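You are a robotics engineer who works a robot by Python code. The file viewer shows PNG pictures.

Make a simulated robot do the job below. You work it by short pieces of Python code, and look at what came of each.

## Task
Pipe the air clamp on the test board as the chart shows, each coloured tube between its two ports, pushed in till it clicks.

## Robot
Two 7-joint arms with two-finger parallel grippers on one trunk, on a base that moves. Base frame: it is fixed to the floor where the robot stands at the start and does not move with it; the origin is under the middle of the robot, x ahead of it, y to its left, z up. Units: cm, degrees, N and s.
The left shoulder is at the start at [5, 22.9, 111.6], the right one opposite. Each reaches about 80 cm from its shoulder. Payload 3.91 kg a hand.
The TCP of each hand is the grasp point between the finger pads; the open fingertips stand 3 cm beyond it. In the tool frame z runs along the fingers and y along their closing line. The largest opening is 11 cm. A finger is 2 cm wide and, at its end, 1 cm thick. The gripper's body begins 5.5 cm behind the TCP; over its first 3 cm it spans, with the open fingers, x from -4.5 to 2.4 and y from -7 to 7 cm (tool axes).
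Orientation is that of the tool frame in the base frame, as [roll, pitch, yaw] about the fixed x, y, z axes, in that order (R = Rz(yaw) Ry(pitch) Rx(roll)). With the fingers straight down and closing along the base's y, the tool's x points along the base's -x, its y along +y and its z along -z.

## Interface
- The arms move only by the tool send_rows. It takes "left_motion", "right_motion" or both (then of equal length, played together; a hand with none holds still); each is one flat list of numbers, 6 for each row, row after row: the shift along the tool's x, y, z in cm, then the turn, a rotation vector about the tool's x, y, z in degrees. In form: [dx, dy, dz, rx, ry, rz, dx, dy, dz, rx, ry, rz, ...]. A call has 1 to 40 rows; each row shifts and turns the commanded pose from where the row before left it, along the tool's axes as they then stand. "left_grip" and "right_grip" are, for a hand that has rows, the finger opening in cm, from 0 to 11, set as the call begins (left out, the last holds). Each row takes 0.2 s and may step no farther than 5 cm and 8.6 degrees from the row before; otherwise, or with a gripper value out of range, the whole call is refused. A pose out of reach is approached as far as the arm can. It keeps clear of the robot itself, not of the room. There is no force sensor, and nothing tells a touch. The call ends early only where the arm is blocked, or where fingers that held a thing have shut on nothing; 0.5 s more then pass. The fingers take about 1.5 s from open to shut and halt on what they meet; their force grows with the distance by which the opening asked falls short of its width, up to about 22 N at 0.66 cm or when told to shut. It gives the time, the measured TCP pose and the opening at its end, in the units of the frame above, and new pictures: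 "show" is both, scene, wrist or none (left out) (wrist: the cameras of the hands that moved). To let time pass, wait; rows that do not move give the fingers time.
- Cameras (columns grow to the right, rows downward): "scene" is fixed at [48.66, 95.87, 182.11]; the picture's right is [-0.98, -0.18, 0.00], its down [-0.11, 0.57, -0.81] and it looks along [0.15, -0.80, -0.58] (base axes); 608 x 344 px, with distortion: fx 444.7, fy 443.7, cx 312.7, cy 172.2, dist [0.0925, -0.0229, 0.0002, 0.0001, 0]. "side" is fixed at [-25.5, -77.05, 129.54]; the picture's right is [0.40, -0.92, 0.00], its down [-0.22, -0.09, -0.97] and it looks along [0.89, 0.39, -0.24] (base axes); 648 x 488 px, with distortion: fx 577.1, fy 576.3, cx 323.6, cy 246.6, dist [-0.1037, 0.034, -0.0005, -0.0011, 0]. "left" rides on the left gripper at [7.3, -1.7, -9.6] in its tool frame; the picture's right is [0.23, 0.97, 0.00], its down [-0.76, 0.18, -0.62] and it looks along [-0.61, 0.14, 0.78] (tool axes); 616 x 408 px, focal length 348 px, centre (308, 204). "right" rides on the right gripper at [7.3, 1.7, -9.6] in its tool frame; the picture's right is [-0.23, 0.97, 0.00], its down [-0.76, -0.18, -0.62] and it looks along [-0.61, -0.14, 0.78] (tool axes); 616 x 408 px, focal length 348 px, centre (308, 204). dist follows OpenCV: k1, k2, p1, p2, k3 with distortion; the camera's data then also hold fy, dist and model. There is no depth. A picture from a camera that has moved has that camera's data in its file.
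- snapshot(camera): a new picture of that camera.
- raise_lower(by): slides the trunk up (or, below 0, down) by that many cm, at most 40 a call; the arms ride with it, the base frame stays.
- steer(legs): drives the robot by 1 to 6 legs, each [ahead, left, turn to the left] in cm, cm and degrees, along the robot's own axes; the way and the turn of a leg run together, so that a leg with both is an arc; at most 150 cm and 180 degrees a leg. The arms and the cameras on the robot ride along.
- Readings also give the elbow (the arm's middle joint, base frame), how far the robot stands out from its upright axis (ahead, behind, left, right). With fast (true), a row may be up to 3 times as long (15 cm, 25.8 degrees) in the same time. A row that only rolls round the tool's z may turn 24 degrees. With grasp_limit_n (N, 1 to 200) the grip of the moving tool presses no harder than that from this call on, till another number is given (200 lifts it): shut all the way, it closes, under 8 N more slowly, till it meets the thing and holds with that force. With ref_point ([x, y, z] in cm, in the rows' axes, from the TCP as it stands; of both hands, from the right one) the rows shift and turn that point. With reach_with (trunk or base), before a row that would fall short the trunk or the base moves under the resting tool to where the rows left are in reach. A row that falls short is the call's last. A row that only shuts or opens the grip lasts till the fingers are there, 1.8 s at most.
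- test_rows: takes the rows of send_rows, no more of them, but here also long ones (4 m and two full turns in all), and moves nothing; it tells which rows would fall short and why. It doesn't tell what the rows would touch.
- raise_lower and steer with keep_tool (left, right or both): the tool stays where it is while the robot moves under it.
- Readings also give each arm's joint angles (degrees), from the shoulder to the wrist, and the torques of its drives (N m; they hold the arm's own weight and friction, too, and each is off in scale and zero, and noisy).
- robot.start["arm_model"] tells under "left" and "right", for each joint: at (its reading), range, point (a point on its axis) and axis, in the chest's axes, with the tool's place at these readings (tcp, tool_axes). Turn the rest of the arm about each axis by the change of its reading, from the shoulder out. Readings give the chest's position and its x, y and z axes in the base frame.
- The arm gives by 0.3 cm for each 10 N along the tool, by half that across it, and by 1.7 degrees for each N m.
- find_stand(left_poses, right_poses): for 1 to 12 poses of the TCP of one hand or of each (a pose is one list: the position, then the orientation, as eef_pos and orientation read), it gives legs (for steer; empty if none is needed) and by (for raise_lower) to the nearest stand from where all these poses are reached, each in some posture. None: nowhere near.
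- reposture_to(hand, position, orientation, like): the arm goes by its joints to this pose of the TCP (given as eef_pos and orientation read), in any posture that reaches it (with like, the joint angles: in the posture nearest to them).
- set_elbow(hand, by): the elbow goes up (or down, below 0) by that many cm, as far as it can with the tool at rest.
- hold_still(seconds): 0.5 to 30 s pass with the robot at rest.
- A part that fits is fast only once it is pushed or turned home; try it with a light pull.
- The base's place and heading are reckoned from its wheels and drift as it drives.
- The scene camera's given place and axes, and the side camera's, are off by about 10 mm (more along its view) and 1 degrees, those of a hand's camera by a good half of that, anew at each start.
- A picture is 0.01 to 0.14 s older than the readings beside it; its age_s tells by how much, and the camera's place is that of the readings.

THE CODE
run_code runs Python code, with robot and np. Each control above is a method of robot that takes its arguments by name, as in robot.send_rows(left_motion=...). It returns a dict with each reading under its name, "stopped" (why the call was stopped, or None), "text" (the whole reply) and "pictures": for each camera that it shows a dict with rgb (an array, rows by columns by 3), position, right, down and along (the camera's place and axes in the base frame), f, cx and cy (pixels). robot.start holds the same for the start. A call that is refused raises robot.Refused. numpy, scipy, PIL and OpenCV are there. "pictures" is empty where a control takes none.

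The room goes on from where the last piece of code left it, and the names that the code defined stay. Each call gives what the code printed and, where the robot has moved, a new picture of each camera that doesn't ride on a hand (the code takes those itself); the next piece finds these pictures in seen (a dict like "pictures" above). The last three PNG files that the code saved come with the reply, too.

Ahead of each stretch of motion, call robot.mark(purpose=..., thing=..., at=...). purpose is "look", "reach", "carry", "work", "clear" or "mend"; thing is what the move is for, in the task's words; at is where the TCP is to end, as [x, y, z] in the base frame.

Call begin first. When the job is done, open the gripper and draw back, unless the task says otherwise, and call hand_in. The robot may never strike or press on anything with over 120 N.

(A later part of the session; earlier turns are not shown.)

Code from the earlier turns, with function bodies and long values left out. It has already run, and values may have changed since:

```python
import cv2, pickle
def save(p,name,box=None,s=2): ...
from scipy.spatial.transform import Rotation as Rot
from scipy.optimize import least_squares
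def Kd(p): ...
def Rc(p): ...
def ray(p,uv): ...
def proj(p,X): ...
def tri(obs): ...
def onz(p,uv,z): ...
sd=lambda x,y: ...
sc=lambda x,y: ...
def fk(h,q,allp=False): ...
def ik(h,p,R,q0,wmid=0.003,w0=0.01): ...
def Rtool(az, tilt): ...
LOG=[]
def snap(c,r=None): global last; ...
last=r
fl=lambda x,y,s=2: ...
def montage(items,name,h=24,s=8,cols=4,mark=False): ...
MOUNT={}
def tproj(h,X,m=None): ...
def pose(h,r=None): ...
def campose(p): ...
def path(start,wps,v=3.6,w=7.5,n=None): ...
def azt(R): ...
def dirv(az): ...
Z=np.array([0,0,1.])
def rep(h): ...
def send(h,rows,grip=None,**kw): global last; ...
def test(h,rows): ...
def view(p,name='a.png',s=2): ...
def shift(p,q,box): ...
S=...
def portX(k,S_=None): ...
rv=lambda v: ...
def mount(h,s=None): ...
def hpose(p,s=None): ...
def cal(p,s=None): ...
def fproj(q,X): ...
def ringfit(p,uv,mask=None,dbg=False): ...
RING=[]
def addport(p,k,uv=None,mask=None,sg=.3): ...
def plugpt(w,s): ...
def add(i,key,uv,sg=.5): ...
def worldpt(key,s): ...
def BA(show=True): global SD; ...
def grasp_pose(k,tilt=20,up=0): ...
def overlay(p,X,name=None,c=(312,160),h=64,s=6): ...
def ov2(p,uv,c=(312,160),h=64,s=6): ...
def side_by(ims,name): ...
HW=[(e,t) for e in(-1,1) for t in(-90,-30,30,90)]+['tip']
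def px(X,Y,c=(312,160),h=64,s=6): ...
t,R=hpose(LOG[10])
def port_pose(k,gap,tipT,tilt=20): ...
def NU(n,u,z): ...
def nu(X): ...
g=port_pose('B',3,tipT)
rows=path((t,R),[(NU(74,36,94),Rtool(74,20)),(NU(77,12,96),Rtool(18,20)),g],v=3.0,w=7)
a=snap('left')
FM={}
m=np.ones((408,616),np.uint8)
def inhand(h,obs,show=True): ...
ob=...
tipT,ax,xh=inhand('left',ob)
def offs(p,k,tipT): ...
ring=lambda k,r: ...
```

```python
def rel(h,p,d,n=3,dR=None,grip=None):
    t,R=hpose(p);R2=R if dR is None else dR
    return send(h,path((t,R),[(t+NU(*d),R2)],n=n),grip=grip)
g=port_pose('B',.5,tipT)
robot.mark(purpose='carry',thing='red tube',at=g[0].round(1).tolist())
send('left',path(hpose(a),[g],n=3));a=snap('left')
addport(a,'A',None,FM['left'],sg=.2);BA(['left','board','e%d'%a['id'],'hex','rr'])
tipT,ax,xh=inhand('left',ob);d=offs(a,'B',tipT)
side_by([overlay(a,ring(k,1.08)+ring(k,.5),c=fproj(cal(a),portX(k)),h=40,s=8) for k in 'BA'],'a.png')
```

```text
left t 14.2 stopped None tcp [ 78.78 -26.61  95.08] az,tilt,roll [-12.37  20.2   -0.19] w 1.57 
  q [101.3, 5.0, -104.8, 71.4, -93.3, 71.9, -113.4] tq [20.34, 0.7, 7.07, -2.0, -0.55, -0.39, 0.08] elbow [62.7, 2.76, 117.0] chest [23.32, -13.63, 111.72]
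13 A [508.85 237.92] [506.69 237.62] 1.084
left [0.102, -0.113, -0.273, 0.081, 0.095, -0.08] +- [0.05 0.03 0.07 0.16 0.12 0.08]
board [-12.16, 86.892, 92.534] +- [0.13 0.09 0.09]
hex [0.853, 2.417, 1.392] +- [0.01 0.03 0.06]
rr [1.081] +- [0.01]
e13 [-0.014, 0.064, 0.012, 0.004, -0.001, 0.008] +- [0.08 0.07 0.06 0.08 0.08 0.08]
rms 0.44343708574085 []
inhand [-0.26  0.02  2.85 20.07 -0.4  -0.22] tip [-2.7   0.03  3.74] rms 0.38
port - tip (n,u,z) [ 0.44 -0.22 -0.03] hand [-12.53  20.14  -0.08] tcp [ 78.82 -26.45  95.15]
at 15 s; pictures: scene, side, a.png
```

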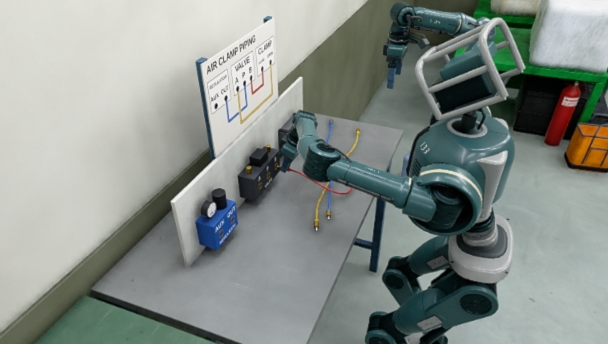

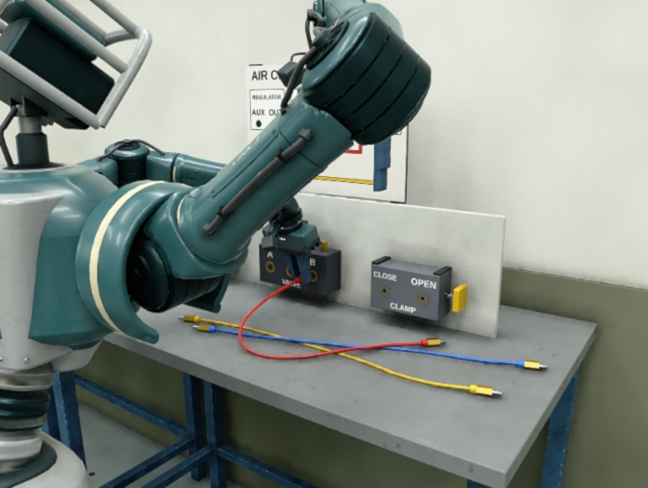

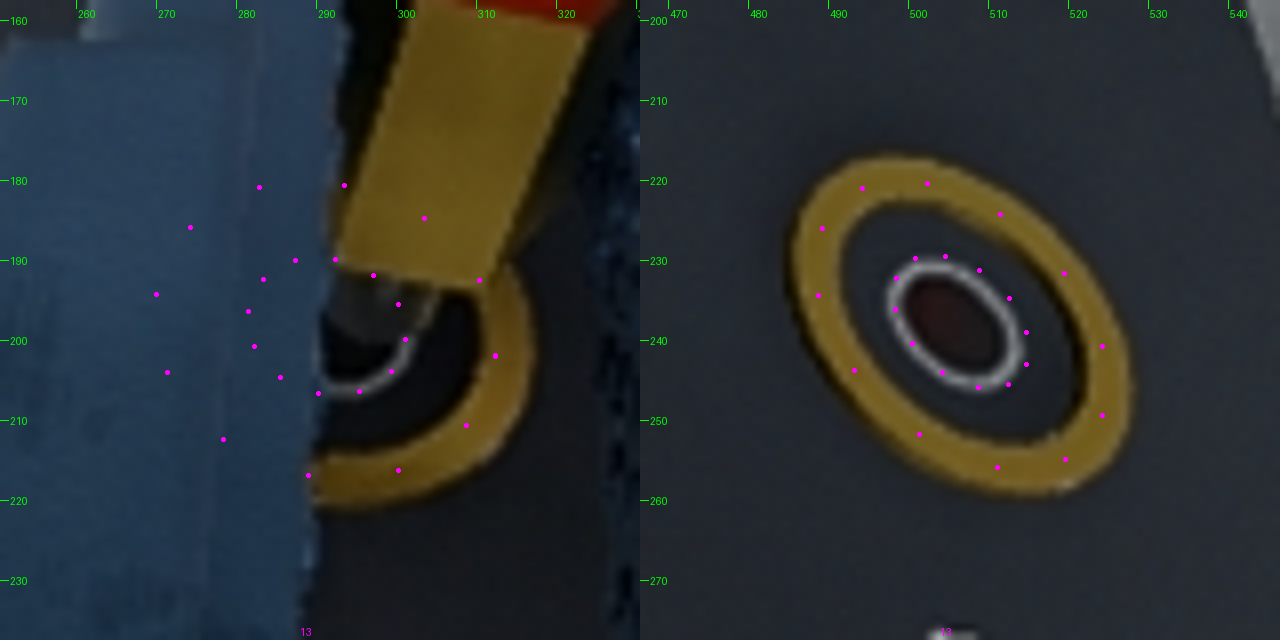

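```python
m=FM['left'].astype(np.uint8);cv2.fillPoly(m,[np.array([(285,120),(340,130),(340,160),(323,185),(313,197),(285,193)])],0);FM['leftp']=m>0
addport(a,'B',None,FM['leftp'],sg=.3);RING.pop();BA(['left','board','e%d'%a['id'],'hex','rr','A','B'])
tipT,ax,xh=inhand('left',ob);d=offs(a,'B',tipT);offs(LOG[12],'B',tipT)
side_by([overlay(a,ring(k,1.08)+ring(k,.5),c=fproj(cal(a),portX(k)),h=40,s=8) for k in 'B']+[ov2(a,tproj('left',tipT,mount('left')),c=(300,180),h=40,s=8)],'a.png')
```

```text
13 B [291.42 198.19] [292.59 198.05] 1.092
left [0.101, -0.117, -0.271, 0.079, 0.111, -0.095] +- [0.05 0.03 0.07 0.16 0.11 0.08]
board [-12.167, 86.904, 92.519] +- [0.12 0.09 0.09]
hex [0.854, 2.418, 1.391] +- [0.01 0.03 0.06]
rr [1.083] +- [0.01]
A [2.542] +- [0.18]
B [-9.438] +- [0.19]
e13 [-0.05, 0.033, 0.037, -0.017, 0.003, 0.028] +- [0.06 0.05 0.06 0.07 0.08 0.08]
rms 0.4409970492555729 []
inhand [-0.27  0.02  2.86 20.07 -0.41 -0.23] tip [-2.71  0.04  3.75] rms 0.38
port - tip (n,u,z) [ 0.47 -0.16 -0.06] hand [-12.51  20.14  -0.1 ] tcp [ 78.79 -26.48  95.17]
port - tip (n,u,z) [3.24 0.02 0.35] hand [-12.43  20.08  -0.1 ] tcp [ 76.04 -26.08  94.77]
at 15 s; pictures: a.png
```

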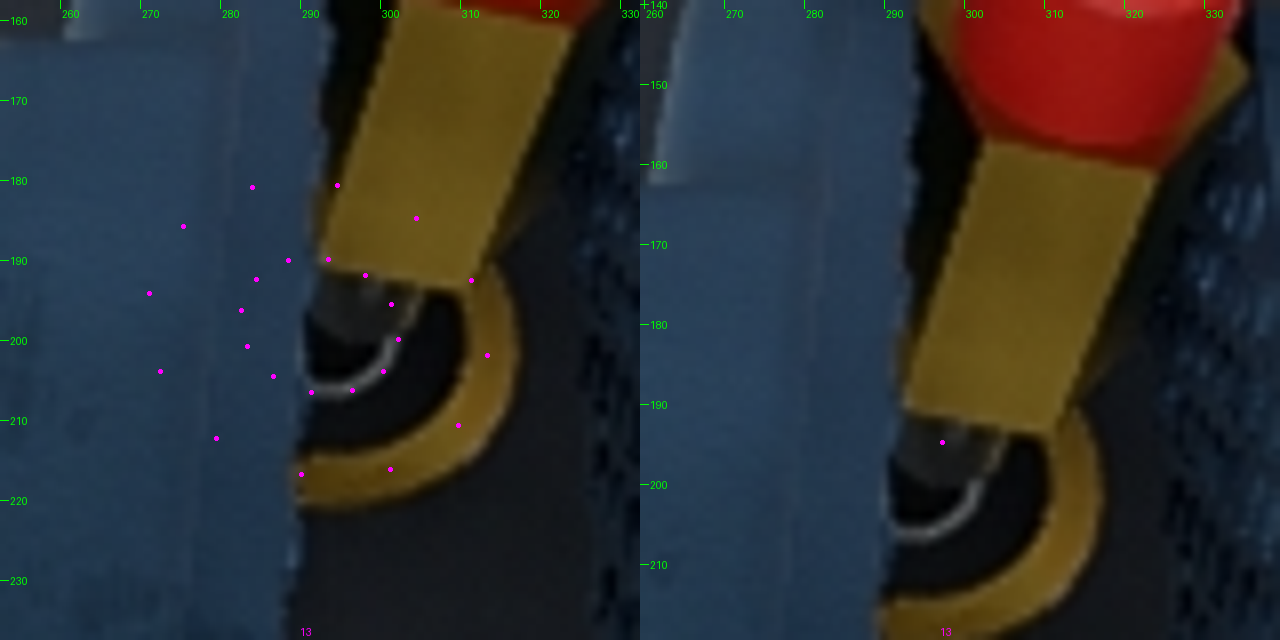

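```python
def steps(h,R,L,grip=None):
    return send(h,[np.r_[R.T@NU(*d),0,0,0] for d in L],grip=grip)
def wrench(h,r,r0):
    q=np.array(r[h+'_joint angles']);J=np.zeros((6,7));p,R=fk(h,q)
    for i in range(7):
        q2=q.copy();q2[i]+=.01;p2,R2=fk(h,q2);J[:3,i]=(p2-p)/100/np.radians(.01);J[3:,i]=Rot.from_matrix(R2@R.T).as_rotvec()/np.radians(.01)
    dt=np.array(r[h+'_joint torques'])-r0[h+'_joint torques'];w=1/np.array([1,1,.6,.6,.15,.15,.1])
    return np.linalg.lstsq(J[:3].T*w[:,None],dt*w,rcond=None)[0]
r0=last
robot.mark(purpose='work',thing='red tube into valve port B',at=port_pose('B',-1.4,tipT)[0].round(1).tolist())
steps('left',hpose(a)[1],[(.25,-.15,-.04)]+[(.32,0,0)]*5);a=snap('left');print('F',wrench('left',last,r0))
addport(a,'A',None,FM['left'],sg=.2);BA(['e%d'%a['id']]);d=offs(a,'B',tipT)
side_by([overlay(a,ring('B',1.08)),ov2(a,[uv for w,uv in ob])],'a.png')
```

```text
left t 17.2 stopped None tcp [ 80.31 -27.17  95.11] az,tilt,roll [-12.13  19.3    0.19] w 1.57 
  q [100.1, 2.5, -104.4, 64.8, -92.1, 72.6, -117.5] tq [24.47, 0.05, 9.66, -4.48, -1.69, -2.25, -0.07] elbow [62.32, 1.51, 116.81] chest [23.27, -13.58, 111.72]
F [ 9.04 -5.92  5.01]
14 A [528.5  225.72] [528.11 227.65] 1.096
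e14 [-0.011, 0.029, -0.072, -0.009, 0.005, 0.004] +- [0.07 0.06 0.06 0.08 0.08 0.08]
rms 0.44007713616376287 []
port - tip (n,u,z) [-0.99  0.    0.06] hand [-12.05  19.24   0.22] tcp [ 80.22 -27.01  95.15]
at 17 s; pictures: scene, side, a.png
```

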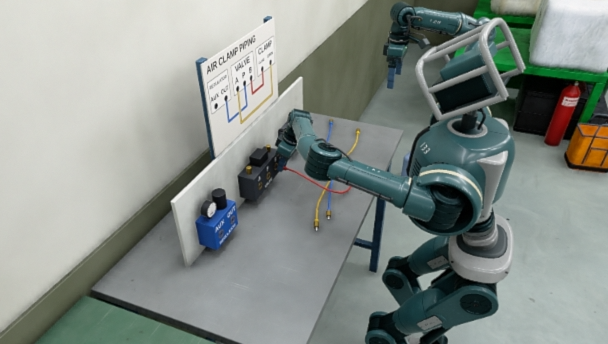

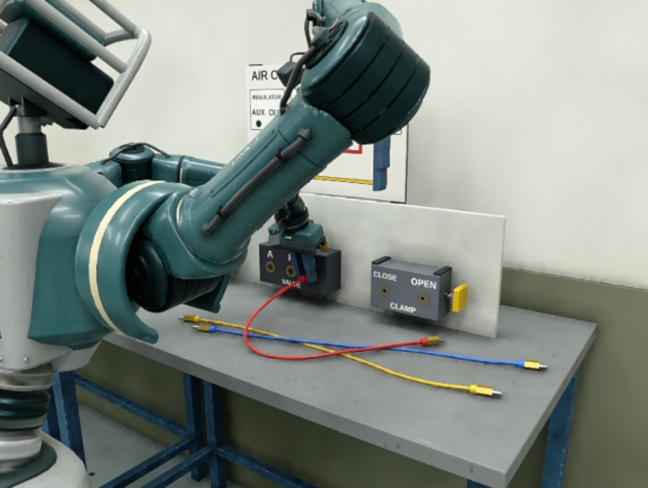

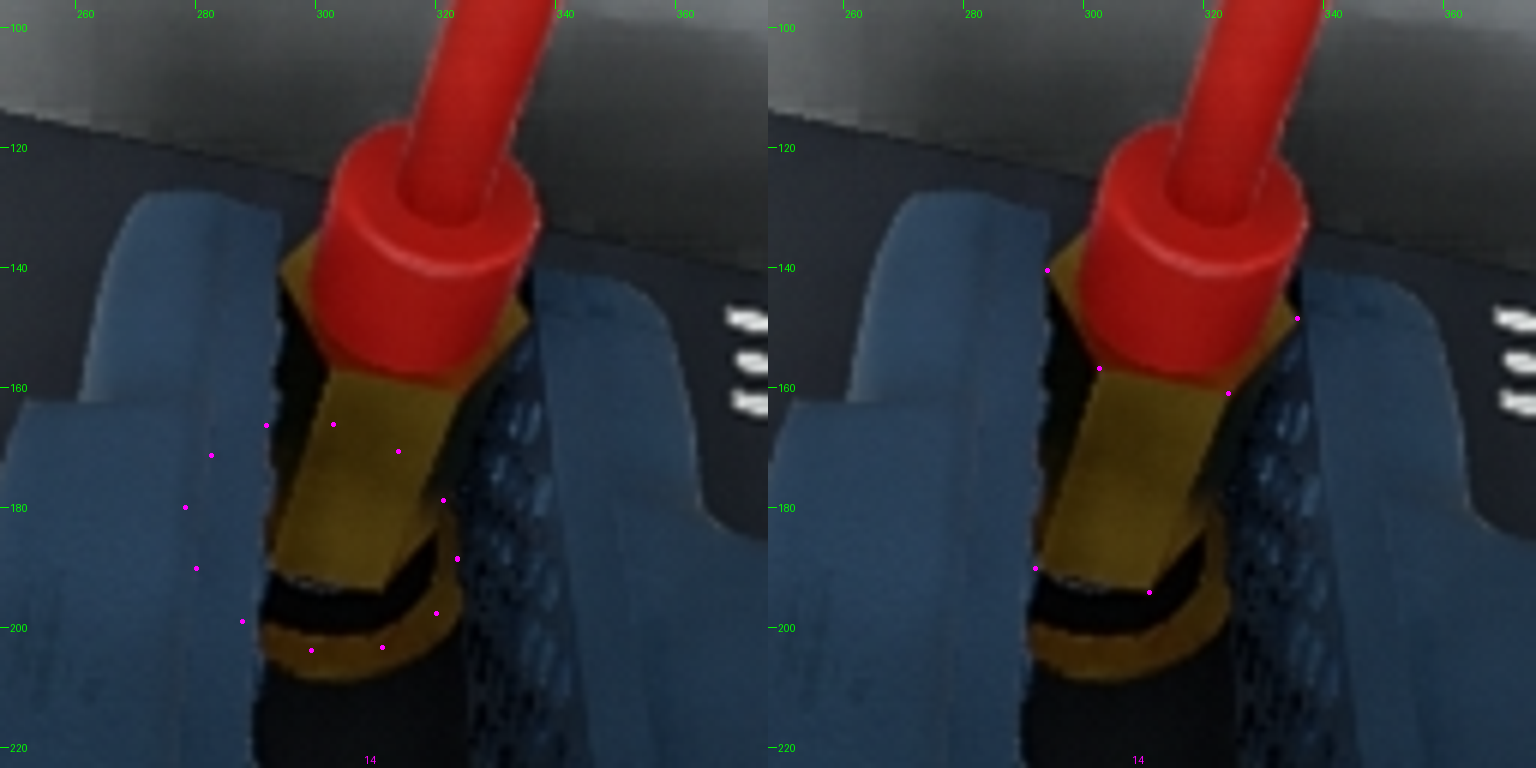

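```python
steps('left',hpose(LOG[13])[1],[(.25,0,0)]*2);a=snap('left');print('F',wrench('left',last,r0))
addport(a,'A',None,FM['left'],sg=.2);BA(['e%d'%a['id']]);d=offs(a,'B',tipT)
side_by([overlay(a,ring('B',1.08)),ov2(a,[uv for w,uv in ob])],'a.png')
```

```text
left t 18.1 stopped None tcp [ 80.48 -27.07  95.07] az,tilt,roll [-11.87  18.8    0.38] w 1.57 
  q [99.8, 1.8, -104.3, 63.1, -91.6, 73.0, -118.6] tq [25.91, 0.61, 9.93, -7.55, -2.96, -3.44, -0.17] elbow [62.14, 1.41, 116.63] chest [23.14, -13.61, 111.77]
F [18.96 -8.16  5.03]
15 A [530.87 224.63] [530.37 225.49] 1.093
e15 [-0.006, 0.026, -0.035, -0.004, 0.003, 0.003] +- [0.07 0.06 0.06 0.08 0.08 0.08]
rms 0.4382093358019491 []
port - tip (n,u,z) [-1.2  -0.01  0.07] hand [-11.93  18.82   0.37] tcp [ 80.44 -27.07  95.17]
at 18 s; pictures: scene, side, a.png
```

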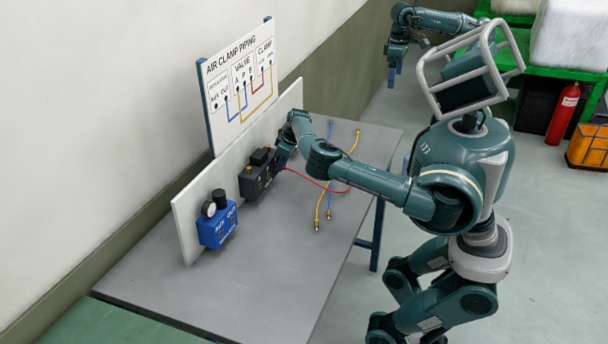

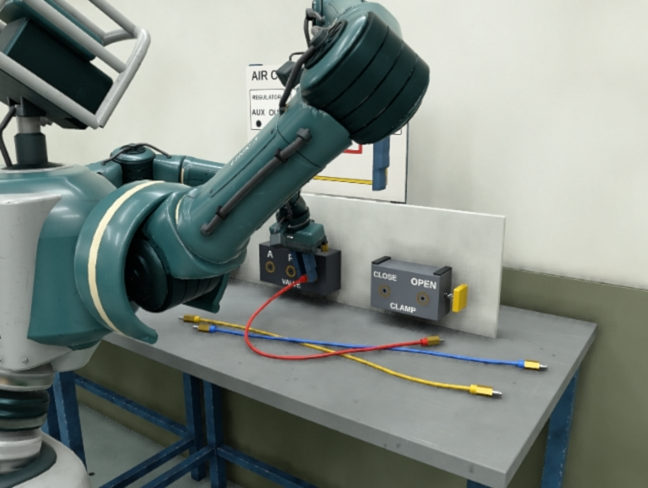

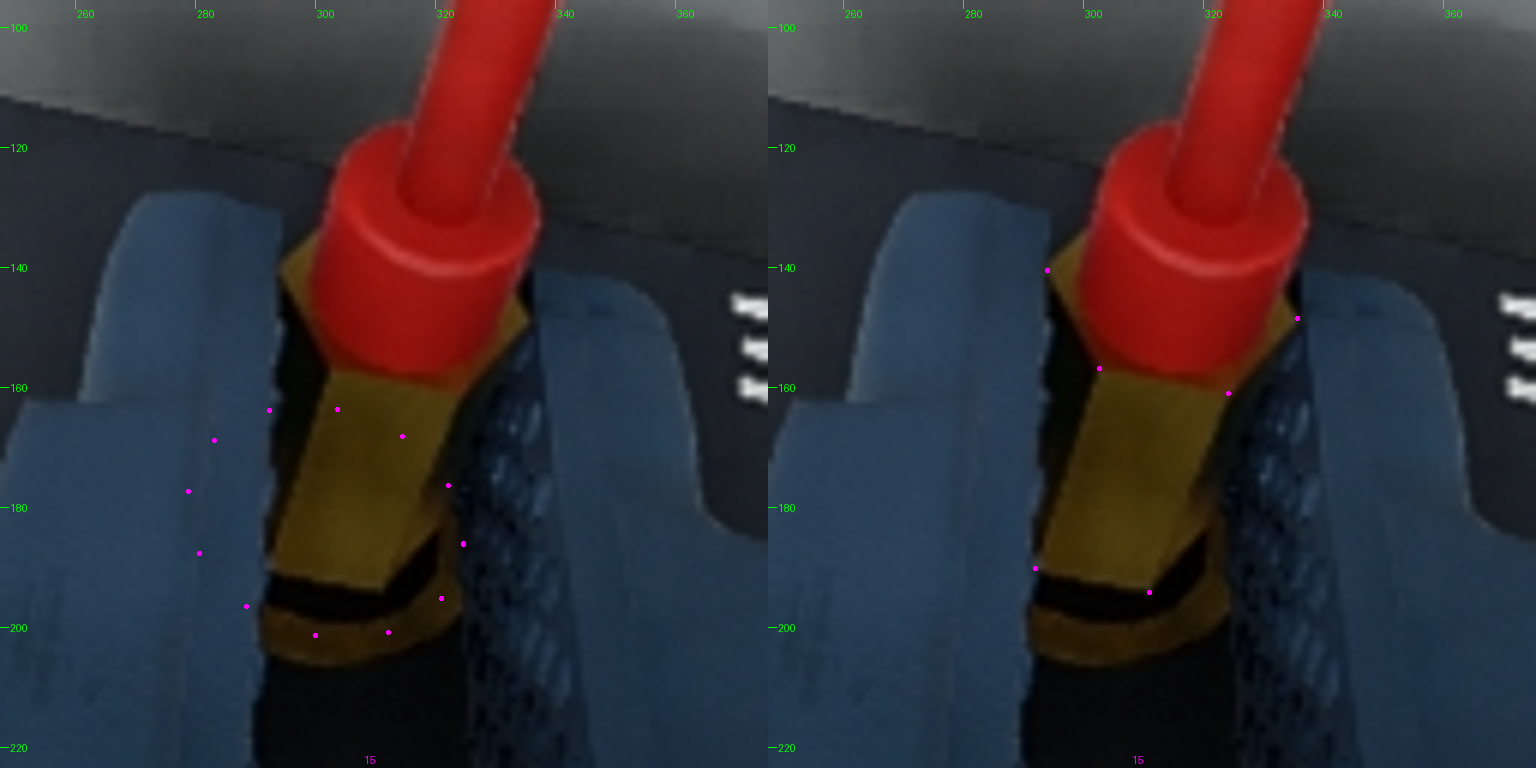

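```python
steps('left',hpose(LOG[13])[1],[(.18,0,0)]*2);a=snap('left');print('F',wrench('left',last,r0))
addport(a,'A',None,FM['left'],sg=.2);BA(['e%d'%a['id']]);d=offs(a,'B',tipT)
side_by([overlay(a,ring('B',1.08)),ov2(a,[uv for w,uv in ob])],'a.png')
```

```text
left t 18.8 stopped None tcp [ 80.9  -27.21  94.95] az,tilt,roll [-12.17  19.     0.38] w 1.57 
  q [99.5, 1.4, -104.2, 61.9, -91.6, 72.8, -119.5] tq [25.9, 0.44, 8.9, -7.07, -2.81, -3.43, -0.09] elbow [62.23, 1.12, 116.23] chest [23.13, -13.61, 111.77]
F [18.87 -8.09  3.37]
16 A [533.2  220.23] [536.93 221.83] 1.094
e16 [0.044, -0.098, -0.092, -0.016, 0.004, -0.012] +- [0.07 0.06 0.06 0.08 0.08 0.08]
rms 0.4399226477492535 []
port - tip (n,u,z) [-1.6  -0.02  0.08] hand [-12.09  18.98   0.32] tcp [ 80.81 -27.12  95.17]
at 19 s; pictures: scene, side, a.png
```

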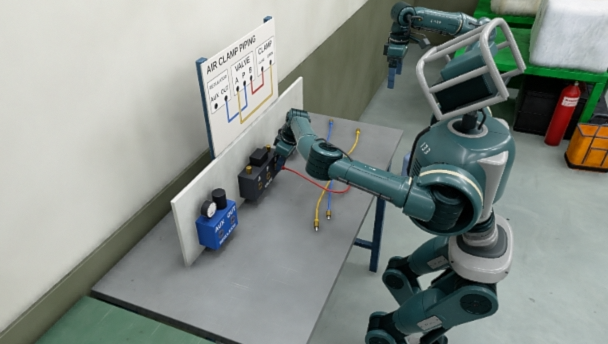

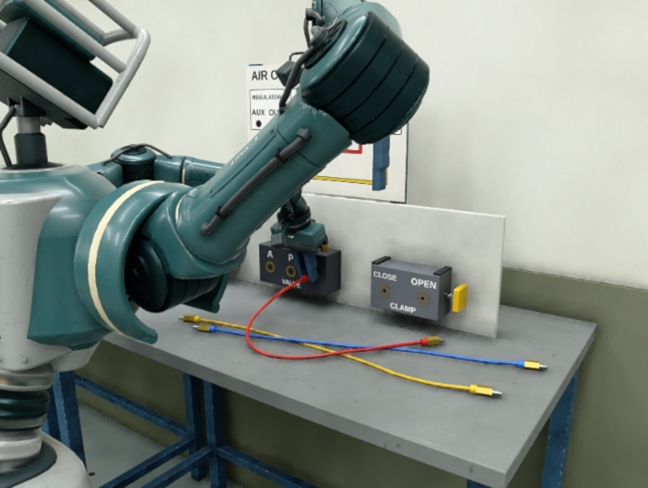

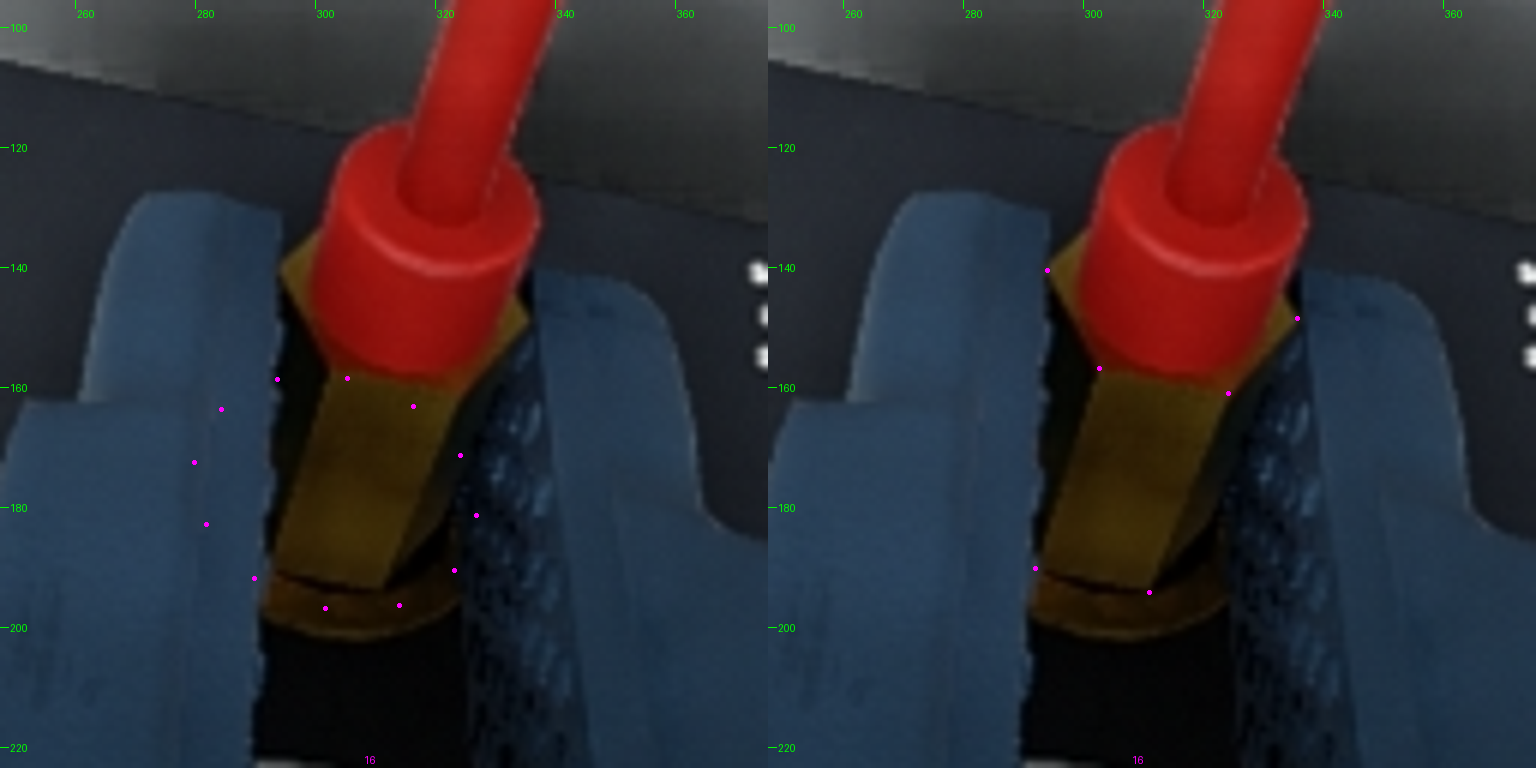

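```python
steps('left',hpose(LOG[13])[1],[(-.45,0,0)]*2);a=snap('left');print('F',wrench('left',last,r0))
addport(a,'A',None,FM['left'],sg=.2);BA(['e%d'%a['id']]);d=offs(a,'B',tipT)
side_by([overlay(a,ring('B',1.08)),ov2(a,[uv for w,uv in ob])],'a.png')
s2=snap('side');s3=snap('scene');b=snap('right');view(b,'b.png');save(s2,'c.png',(160,220,580,430),3.5)
```

```text
left t 19.5 stopped None tcp [ 80.67 -27.04  95.05] az,tilt,roll [-12.1  19.9  -0. ] w 1.57 
  q [100.0, 2.5, -104.5, 64.4, -92.7, 71.9, -117.7] tq [23.53, -0.81, 9.44, -0.69, 0.5, -0.66, -0.02] elbow [62.63, 1.37, 116.74] chest [23.42, -13.58, 111.76]
F [-6.48 -2.99  6.42]
17 A [542.44 220.76] [537.42 223.12] 1.089
e17 [-0.124, 0.151, -0.051, -0.004, 0.007, 0.024] +- [0.08 0.06 0.06 0.08 0.08 0.08]
rms 0.4354511360590285 []
port - tip (n,u,z) [-1.58 -0.02  0.07] hand [-12.23  20.11   0.02] tcp [ 80.77 -27.1   95.12]
at 20 s; pictures: scene, side, a.png, b.png, c.png
```

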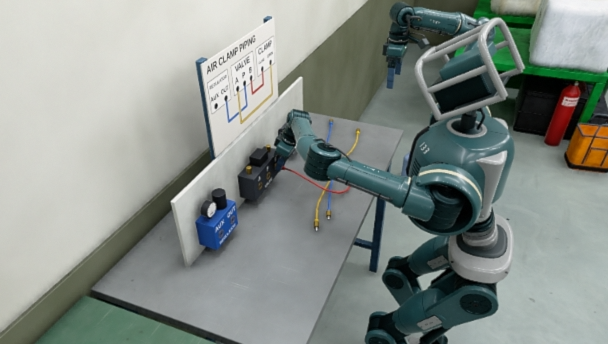

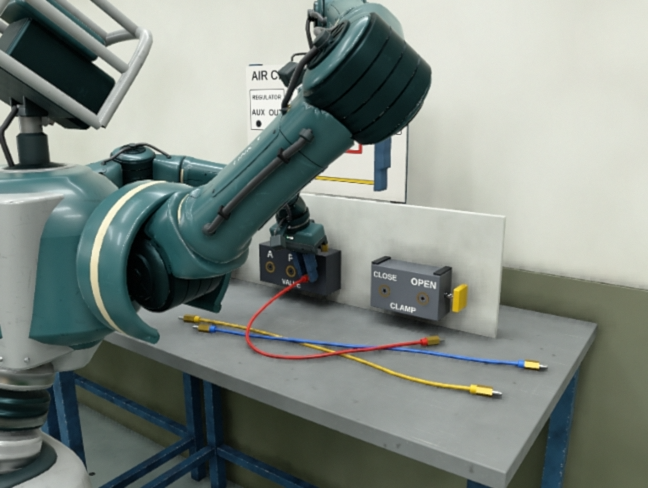

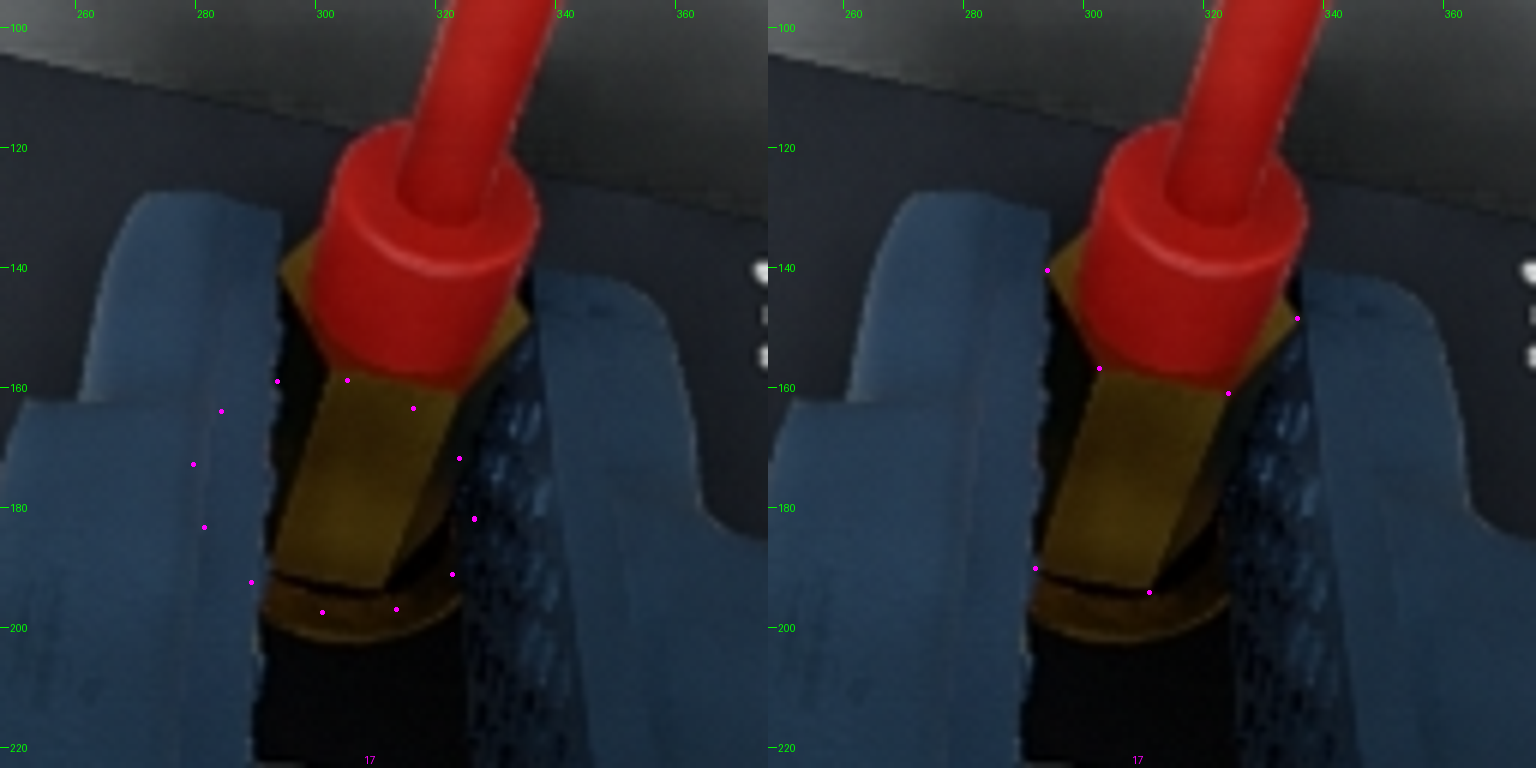

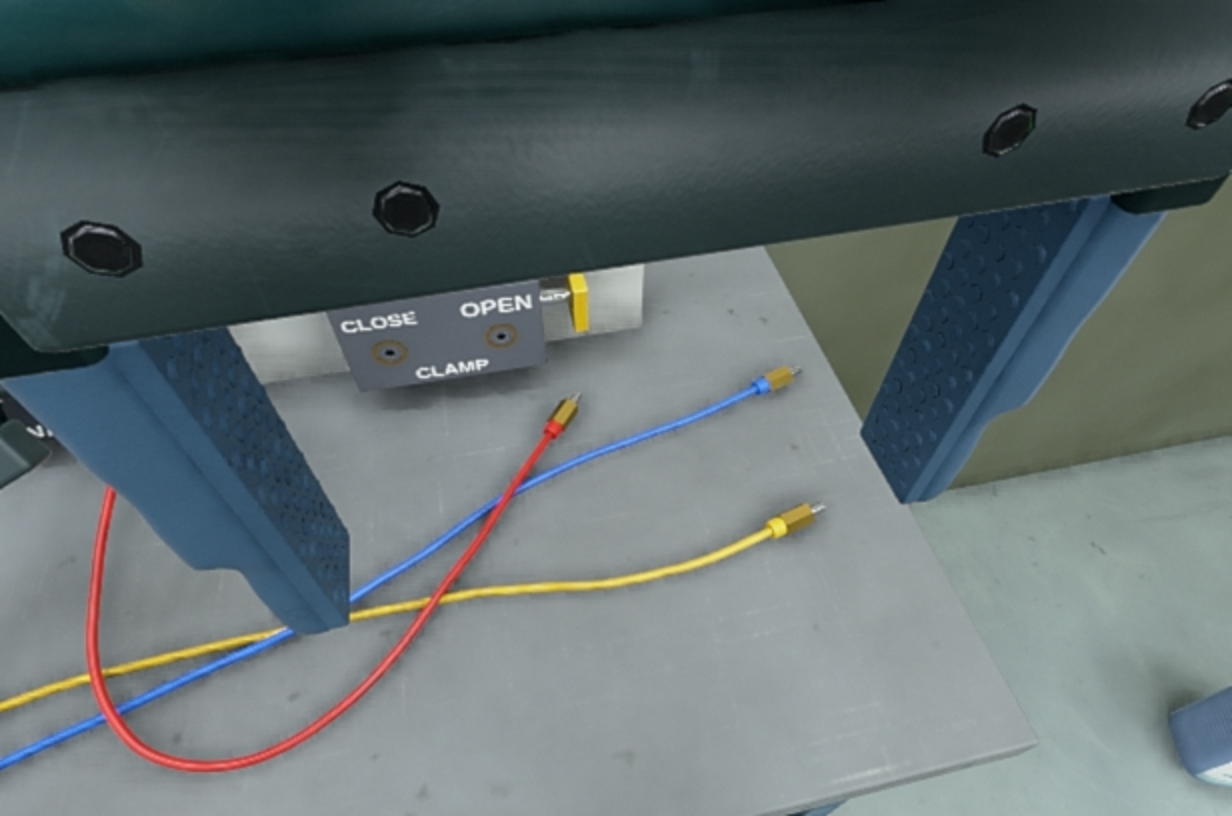

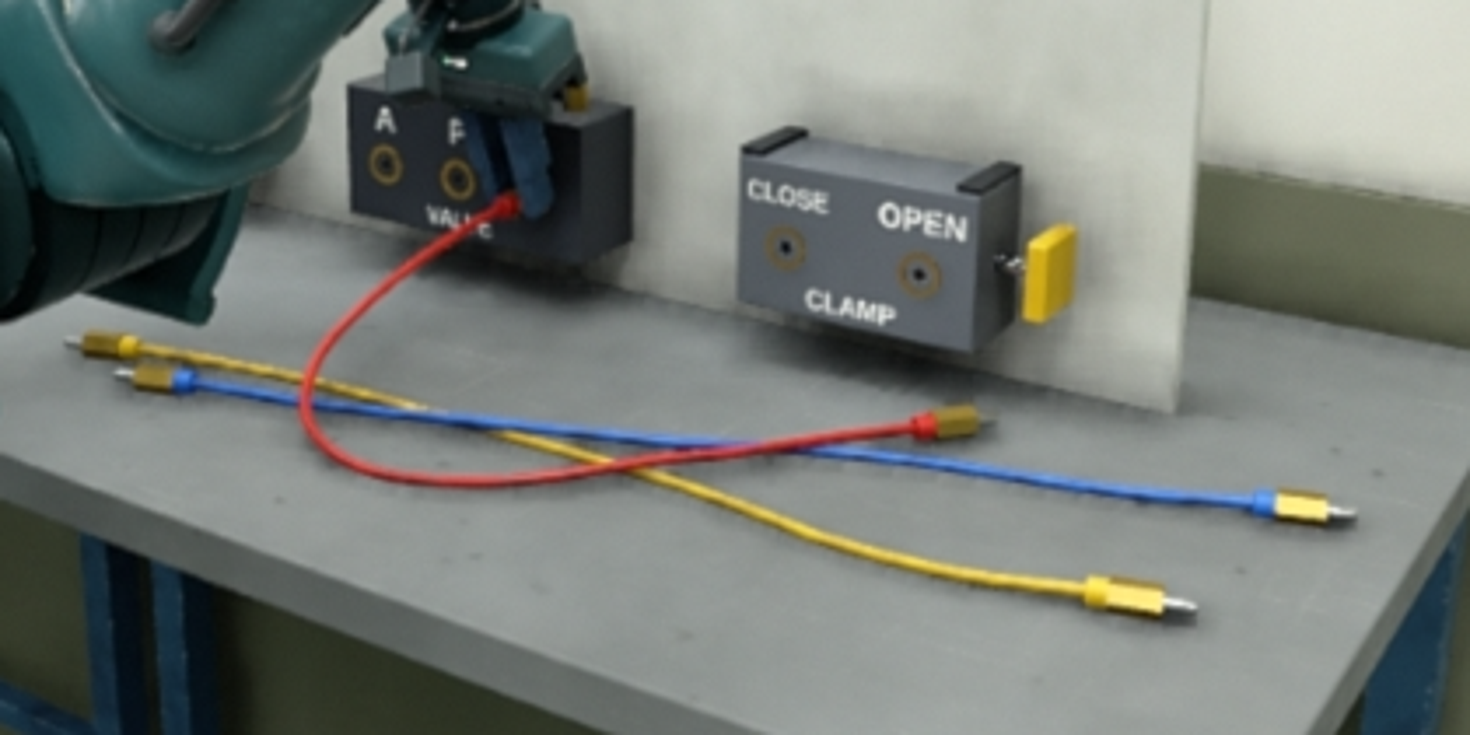

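```python
print(s2['id'],s3['id'],b['id'])
addport(b,'OPEN',fl(501,335));addport(b,'CLOSE',fl(390,351));BA(['right','e20'])
montage([(b,fl(565,411),'redR'),(s2,(433,341),'redR'),(b,fl(778,378),'bluR'),(s2,(200,324),'L'),(s3,(322,220),'L')],'a.png',h=24,s=10,cols=3)
cs=cal(s2);cb=cal(b);csc=cal(s3)
def onn(q,uv,n):
    o,v=ray(q,uv);N=dirv(S['board'][0]);return nu(o+v*(n-N@o)/(N@v))
s35=lambda x,y:((x+.5)/3.5-.5+160,(y+.5)/3.5-.5+220)
for nm,xy in [('clampTL',(741,150)),('clampTR',(980,193)),('clampBR',(973,351)),('clampBL',(738,303)),('valveTL',(347,84)),('valveTR',(582,125))]:print(nm,onn(cs,s35(*xy),87.0))
print('jaw',nu(tri([(cs,s35(1040,323)),(cb,fl(589,330))])[0]))
print('redR',nu(onz(cb,fl(565,411),85.87)),nu(onz(cs,s35(955,422),85.87)),nu(onz(cb,fl(545,440),85.87)))
print('loop',nu(onz(cb,fl(210,767),85.5)),'edge',nu(onz(cb,fl(1035,742),85.1)))
print('blue',[nu(onz(cb,fl(*p),85.5)).round(1).tolist() for p in[(0,765),(130,705),(290,630),(400,570),(520,487),(640,437),(778,379)]])
```

```text
18 19 20
20 OPEN [364.75 239.75] [364.64 239.15] 1.064
20 CLOSE [420.25 231.75] [420.5  230.93] 1.065
right [-0.26, 0.316, 0.164, -1.031, -0.271, 0.171] +- [0.04 0.05 0.07 0.16 0.17 0.09]
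e20 [0.017, -0.055, 0.043, -0.021, -0.026, -0.025] +- [0.08 0.08 0.08 0.08 0.08 0.08]
rms 0.4335325384966741 []
clampTL [ 87.   -24.15  97.85]
clampTR [ 87.   -38.91  97.86]
clampBR [ 87.   -39.01  88.89]
clampBL [ 87.   -24.17  88.58]
valveTL [87.    5.66 97.5 ]
valveTR [ 87.   -13.08  97.62]
jaw [ 87.68 -42.51  91.07]
redR [ 84.1  -39.7   85.87] [ 84.08 -39.46  85.87] [ 81.49 -37.66  85.87]
loop [ 62.25 -15.06  85.5 ] edge [ 53.45 -63.19  85.1 ]
blue [[64.9, -3.1, 85.5], [66.9, -9.7, 85.5], [69.8, -19.0, 85.5], [72.7, -26.1, 85.5], [77.7, -35.2, 85.5], [80.5, -45.2, 85.5], [84.1, -58.3, 85.5]]
at 20 s; pictures: a.png
```

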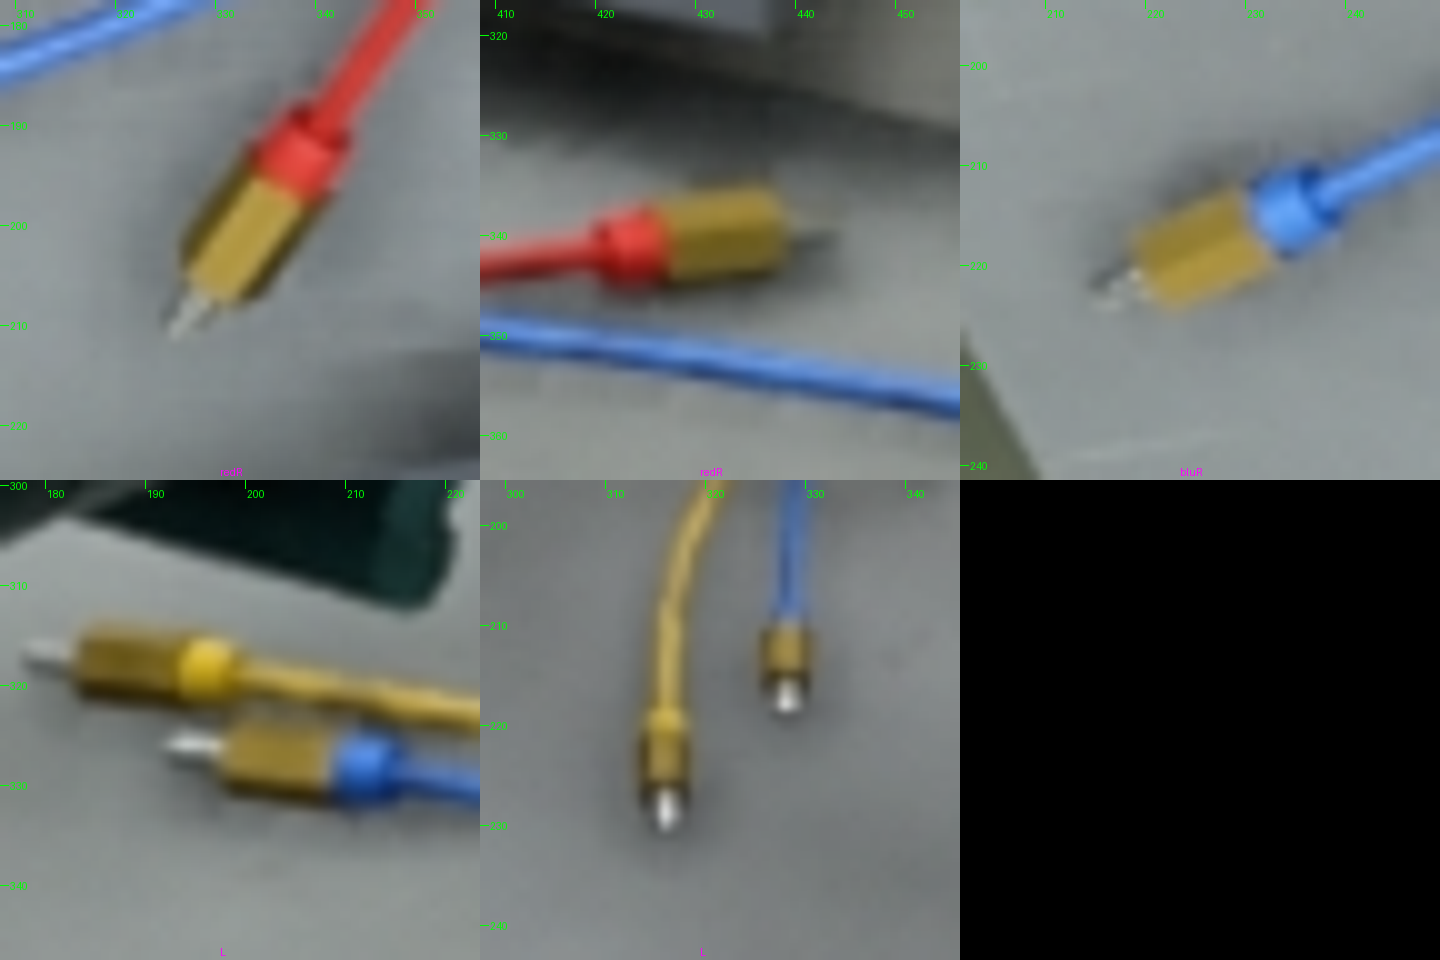

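```python
t,R=hpose(LOG[7]);box=[t+R@np.array([x,y,z]) for x in(-4.5,) for y in(-7,-3.5,0,3.5,7) for z in(-5.5,-8.5)]
t2,R2=hpose(LOG[17]);box2=[t2+R2@np.array([x,y,z]) for x in(-4.5,-2.4,2.4) for y in(-7,) for z in(-5.5,-8.5)]
side_by([overlay(LOG[9],box,c=(243,255),h=40,s=9),overlay(s2,box2,c=(290,245),h=40,s=9)],'a.png')
def tochest(p,R):
    C=np.array(last['chest axes']).T;return C.T@(p-np.array(last['chest position'])),C.T@R
def fromchest(p):return np.array(last['chest axes']).T@p+np.array(last['chest position'])
az0=S['board'][0]
gp=(NU(76,-38,100),Rtool(az0-20,26))
q0=np.array(last['right_joint angles'])
for seed in ([100,30,-105,80,-95,75,-100],[100,30,105,80,-95,75,-100],[100,30,105,80,95,-75,100],[100,30,-105,80,95,-75,100]):
    q,e=ik('right',*tochest(*gp),np.array(seed,float));print(q.round(),round(e,2),nu(fromchest(fk('right',q,True)[2][3])))
q,e=ik('right',*tochest(*gp),np.array([100,30,-105,80,-95,75,-100.]))
for s in np.linspace(0,1,9):
    p,R,ps=fk('right',q0+(q-q0)*s,True);print(nu(fromchest(p)),azt(R),nu(fromchest(ps[3])))
test('right',path(hpose(b),[gp,port_pose('CLOSE',0,tipT),port_pose('P',0,tipT)]))
```

```text
[ 107.   62. -101.  112. -106.   83. -108.] 0.02 [ 47.68 -57.12 116.28]
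[ 141.  -22.  146.  109. -111.  -36.  -44.] 2.23 [ 50.59 -20.1  133.45]
[141. -22. 146. 109.  69.  36. 136.] 2.22 [ 50.59 -20.1  133.45]
[ 107.   62. -100.  112.   74.  -83.   72.] 0.02 [ 47.69 -57.13 116.15]
[ 55.09 -37.92 121.09] [-0.01 -0.01 -0.04] [ 32.43 -55.44 131.05]
[ 56.28 -44.09 118.82] [-13.85   4.46   5.2 ] [ 29.51 -58.22 126.86]
[ 57.67 -48.4  114.99] [-23.91   5.63  10.72] [ 28.5  -60.3  122.06]
[ 59.88 -50.22 110.38] [-30.29   5.01  14.75] [ 29.44 -61.61 117.44]
[ 62.96 -49.55 105.97] [-32.99   4.55  16.54] [ 32.09 -62.11 113.74]
[ 66.51 -46.97 102.54] [-32.28   5.98  15.94] [ 35.95 -61.83 111.57]
[ 70.02 -43.45 100.4 ] [-29.08  10.11  12.97] [ 40.32 -60.84 111.27]
[ 73.19 -40.13  99.56] [-24.86  16.88   7.62] [ 44.46 -59.23 112.91]
[ 76.01 -37.99 100.  ] [-21.33  26.03   0.03] [ 47.68 -57.12 116.28]
21 right hand would fall short: row 15, 16, 17, 18, 19, 20, 21 (row 15: joint 1, 2 at its end (1 is at the shoulder); short by 3.2 cm and 0.0 degrees; the last pose is in reach with the trunk moved by 15.0 cm; with reach_with the robot looks for a place from which the rows are in reach)
at 20 s; pictures: scene, side, a.png
```

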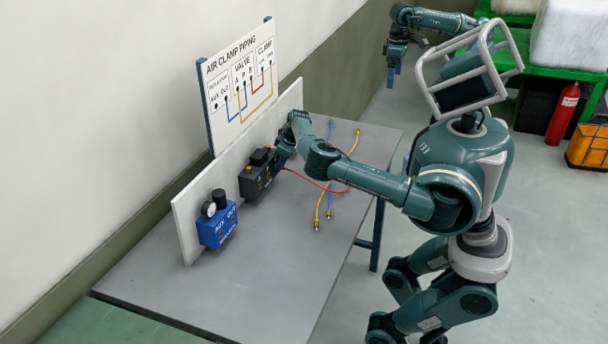

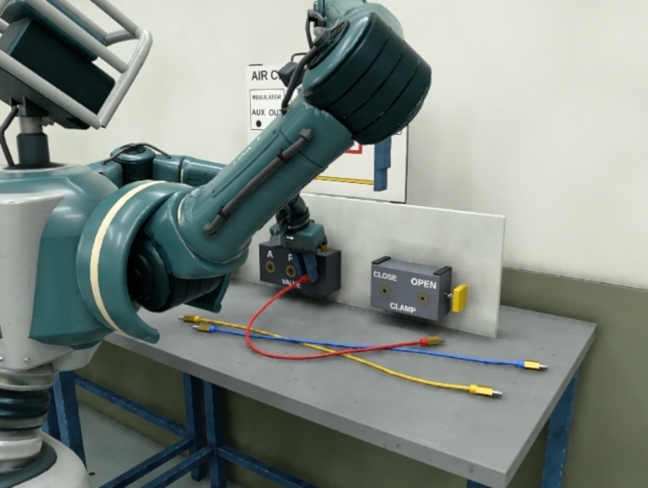

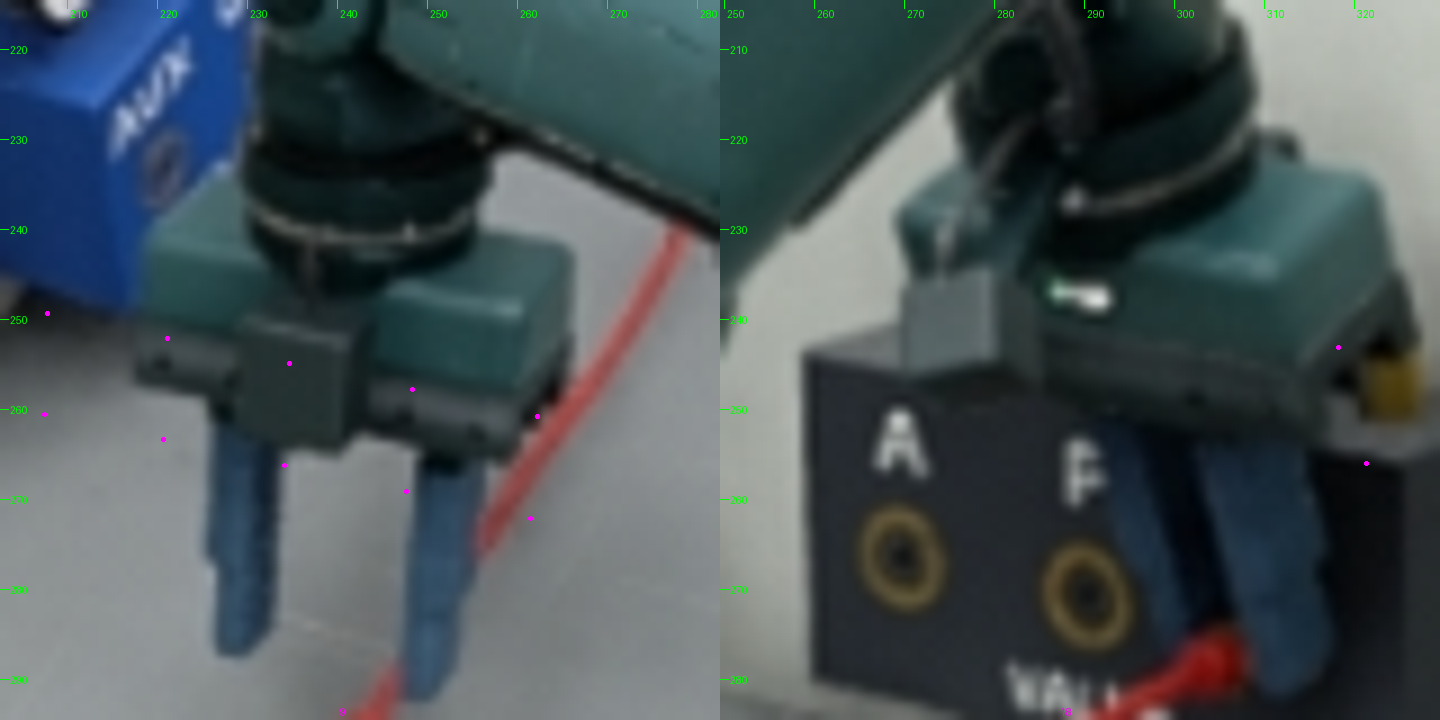

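```python
def grasp_pose(k,tilt=20,up=0,daz=0):
    x,y,az=S[k];az=az+daz;t=np.radians(tilt)
    return np.array([x,y,S['zp'][0]+2.56+up])+dirv(az)*(.71-3*np.sin(t)-.96*np.cos(t)),Rtool(az,tilt)
S['redR2']=np.r_[NU(84.1,-39.6,0)[:2],az0-38]
add(20,('plug','redR2','c'),(333.6,200.3),.6);add(20,('plug','redR2','tip'),(325.6,210.8),.7);add(18,('plug','redR2','c'),(432.4,340),.6)
S['bluL2']=S['bluL'].copy();add(18,('plug','bluL2','c'),(203.6,327.7),.6);add(18,('plug','bluL2','tip'),(192,326.2),.8);add(19,('plug','bluL2','c'),(328.2,213.4),.6);add(19,('plug','bluL2','tip'),(328.1,218.7),.7)
BA(['redR2','bluL2','board'])
g=grasp_pose('bluL2',up=6);st=hpose(LOG[17])
rows=np.vstack([np.zeros(6),path(st,[(st[0]+NU(-3,0,4),st[1]),(NU(72,-4,99.5),Rtool(40,20)),g],v=3.2)]);test('left',rows)
robot.mark(purpose='clear',thing='red tube',at=g[0].round(1).tolist())
send('left',rows,grip=3.8);a=snap('left');view(a,'a.png')
gp=(NU(79,-37.5,95),Rtool(az0-24,26))
q,e=ik('right',*tochest(*gp),np.array([100,45,-105,90,-100,75,-100.]))
robot.mark(purpose='reach',thing='red tube',at=grasp_pose('redR2',26)[0].round(1).tolist())
last=robot.reposture_to(hand='right',position=gp[0].tolist(),orientation=Rot.from_matrix(gp[1]).as_euler('xyz',degrees=True).tolist(),like=q.tolist());rep('right');rep('left')
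b=snap('right');view(b,'b.png');print(a['id'],b['id'],gp[0])
```

```text
board [-12.142, 86.915, 92.6] +- [0.12 0.08 0.08]
redR2 [73.636, -56.267, -53.13] +- [0.16 0.13 3.53]
bluL2 [62.304, -13.336, 96.637] +- [0.17 0.15 4.91]
rms 0.4231630015375803 []
22 every row is in reach
left t 24.9 stopped None tcp [ 62.18 -14.71  94.52] az,tilt,roll [-263.33   19.9    -0.09] w 3.76 
  q [110.4, 12.7, -111.3, 100.3, -69.6, 90.7, 7.9] tq [16.65, 0.78, 7.3, -2.8, -0.13, 0.22, -0.03] elbow [61.99, 7.39, 121.55] chest [23.18, -13.66, 111.54]
right t 29.4 stopped None tcp [ 69.38 -53.23  94.99] az,tilt,roll [-36.3  26.4  -0. ] w 11.0 
  q [99.4, 56.3, -101.2, 104.9, -111.4, 78.6, -103.1] tq [14.77, -0.97, 4.54, 0.39, -0.28, -0.01, 0.06] elbow [37.39, -64.64, 114.03] chest [23.18, -13.66, 111.59]
left t 29.4 stopped None tcp [ 62.2  -14.73  94.53] az,tilt,roll [-263.57   19.8    -0.19] w 3.76 
  q [110.8, 12.5, -111.7, 100.3, -69.3, 90.3, 7.6] tq [16.45, 0.67, 7.87, -3.27, -0.02, 0.26, -0.01] elbow [61.72, 7.36, 121.6] chest [23.18, -13.66, 111.59]
21 22 [ 69.35 -53.28  95.  ]
at 29 s; pictures: scene, side, a.png, b.png
```

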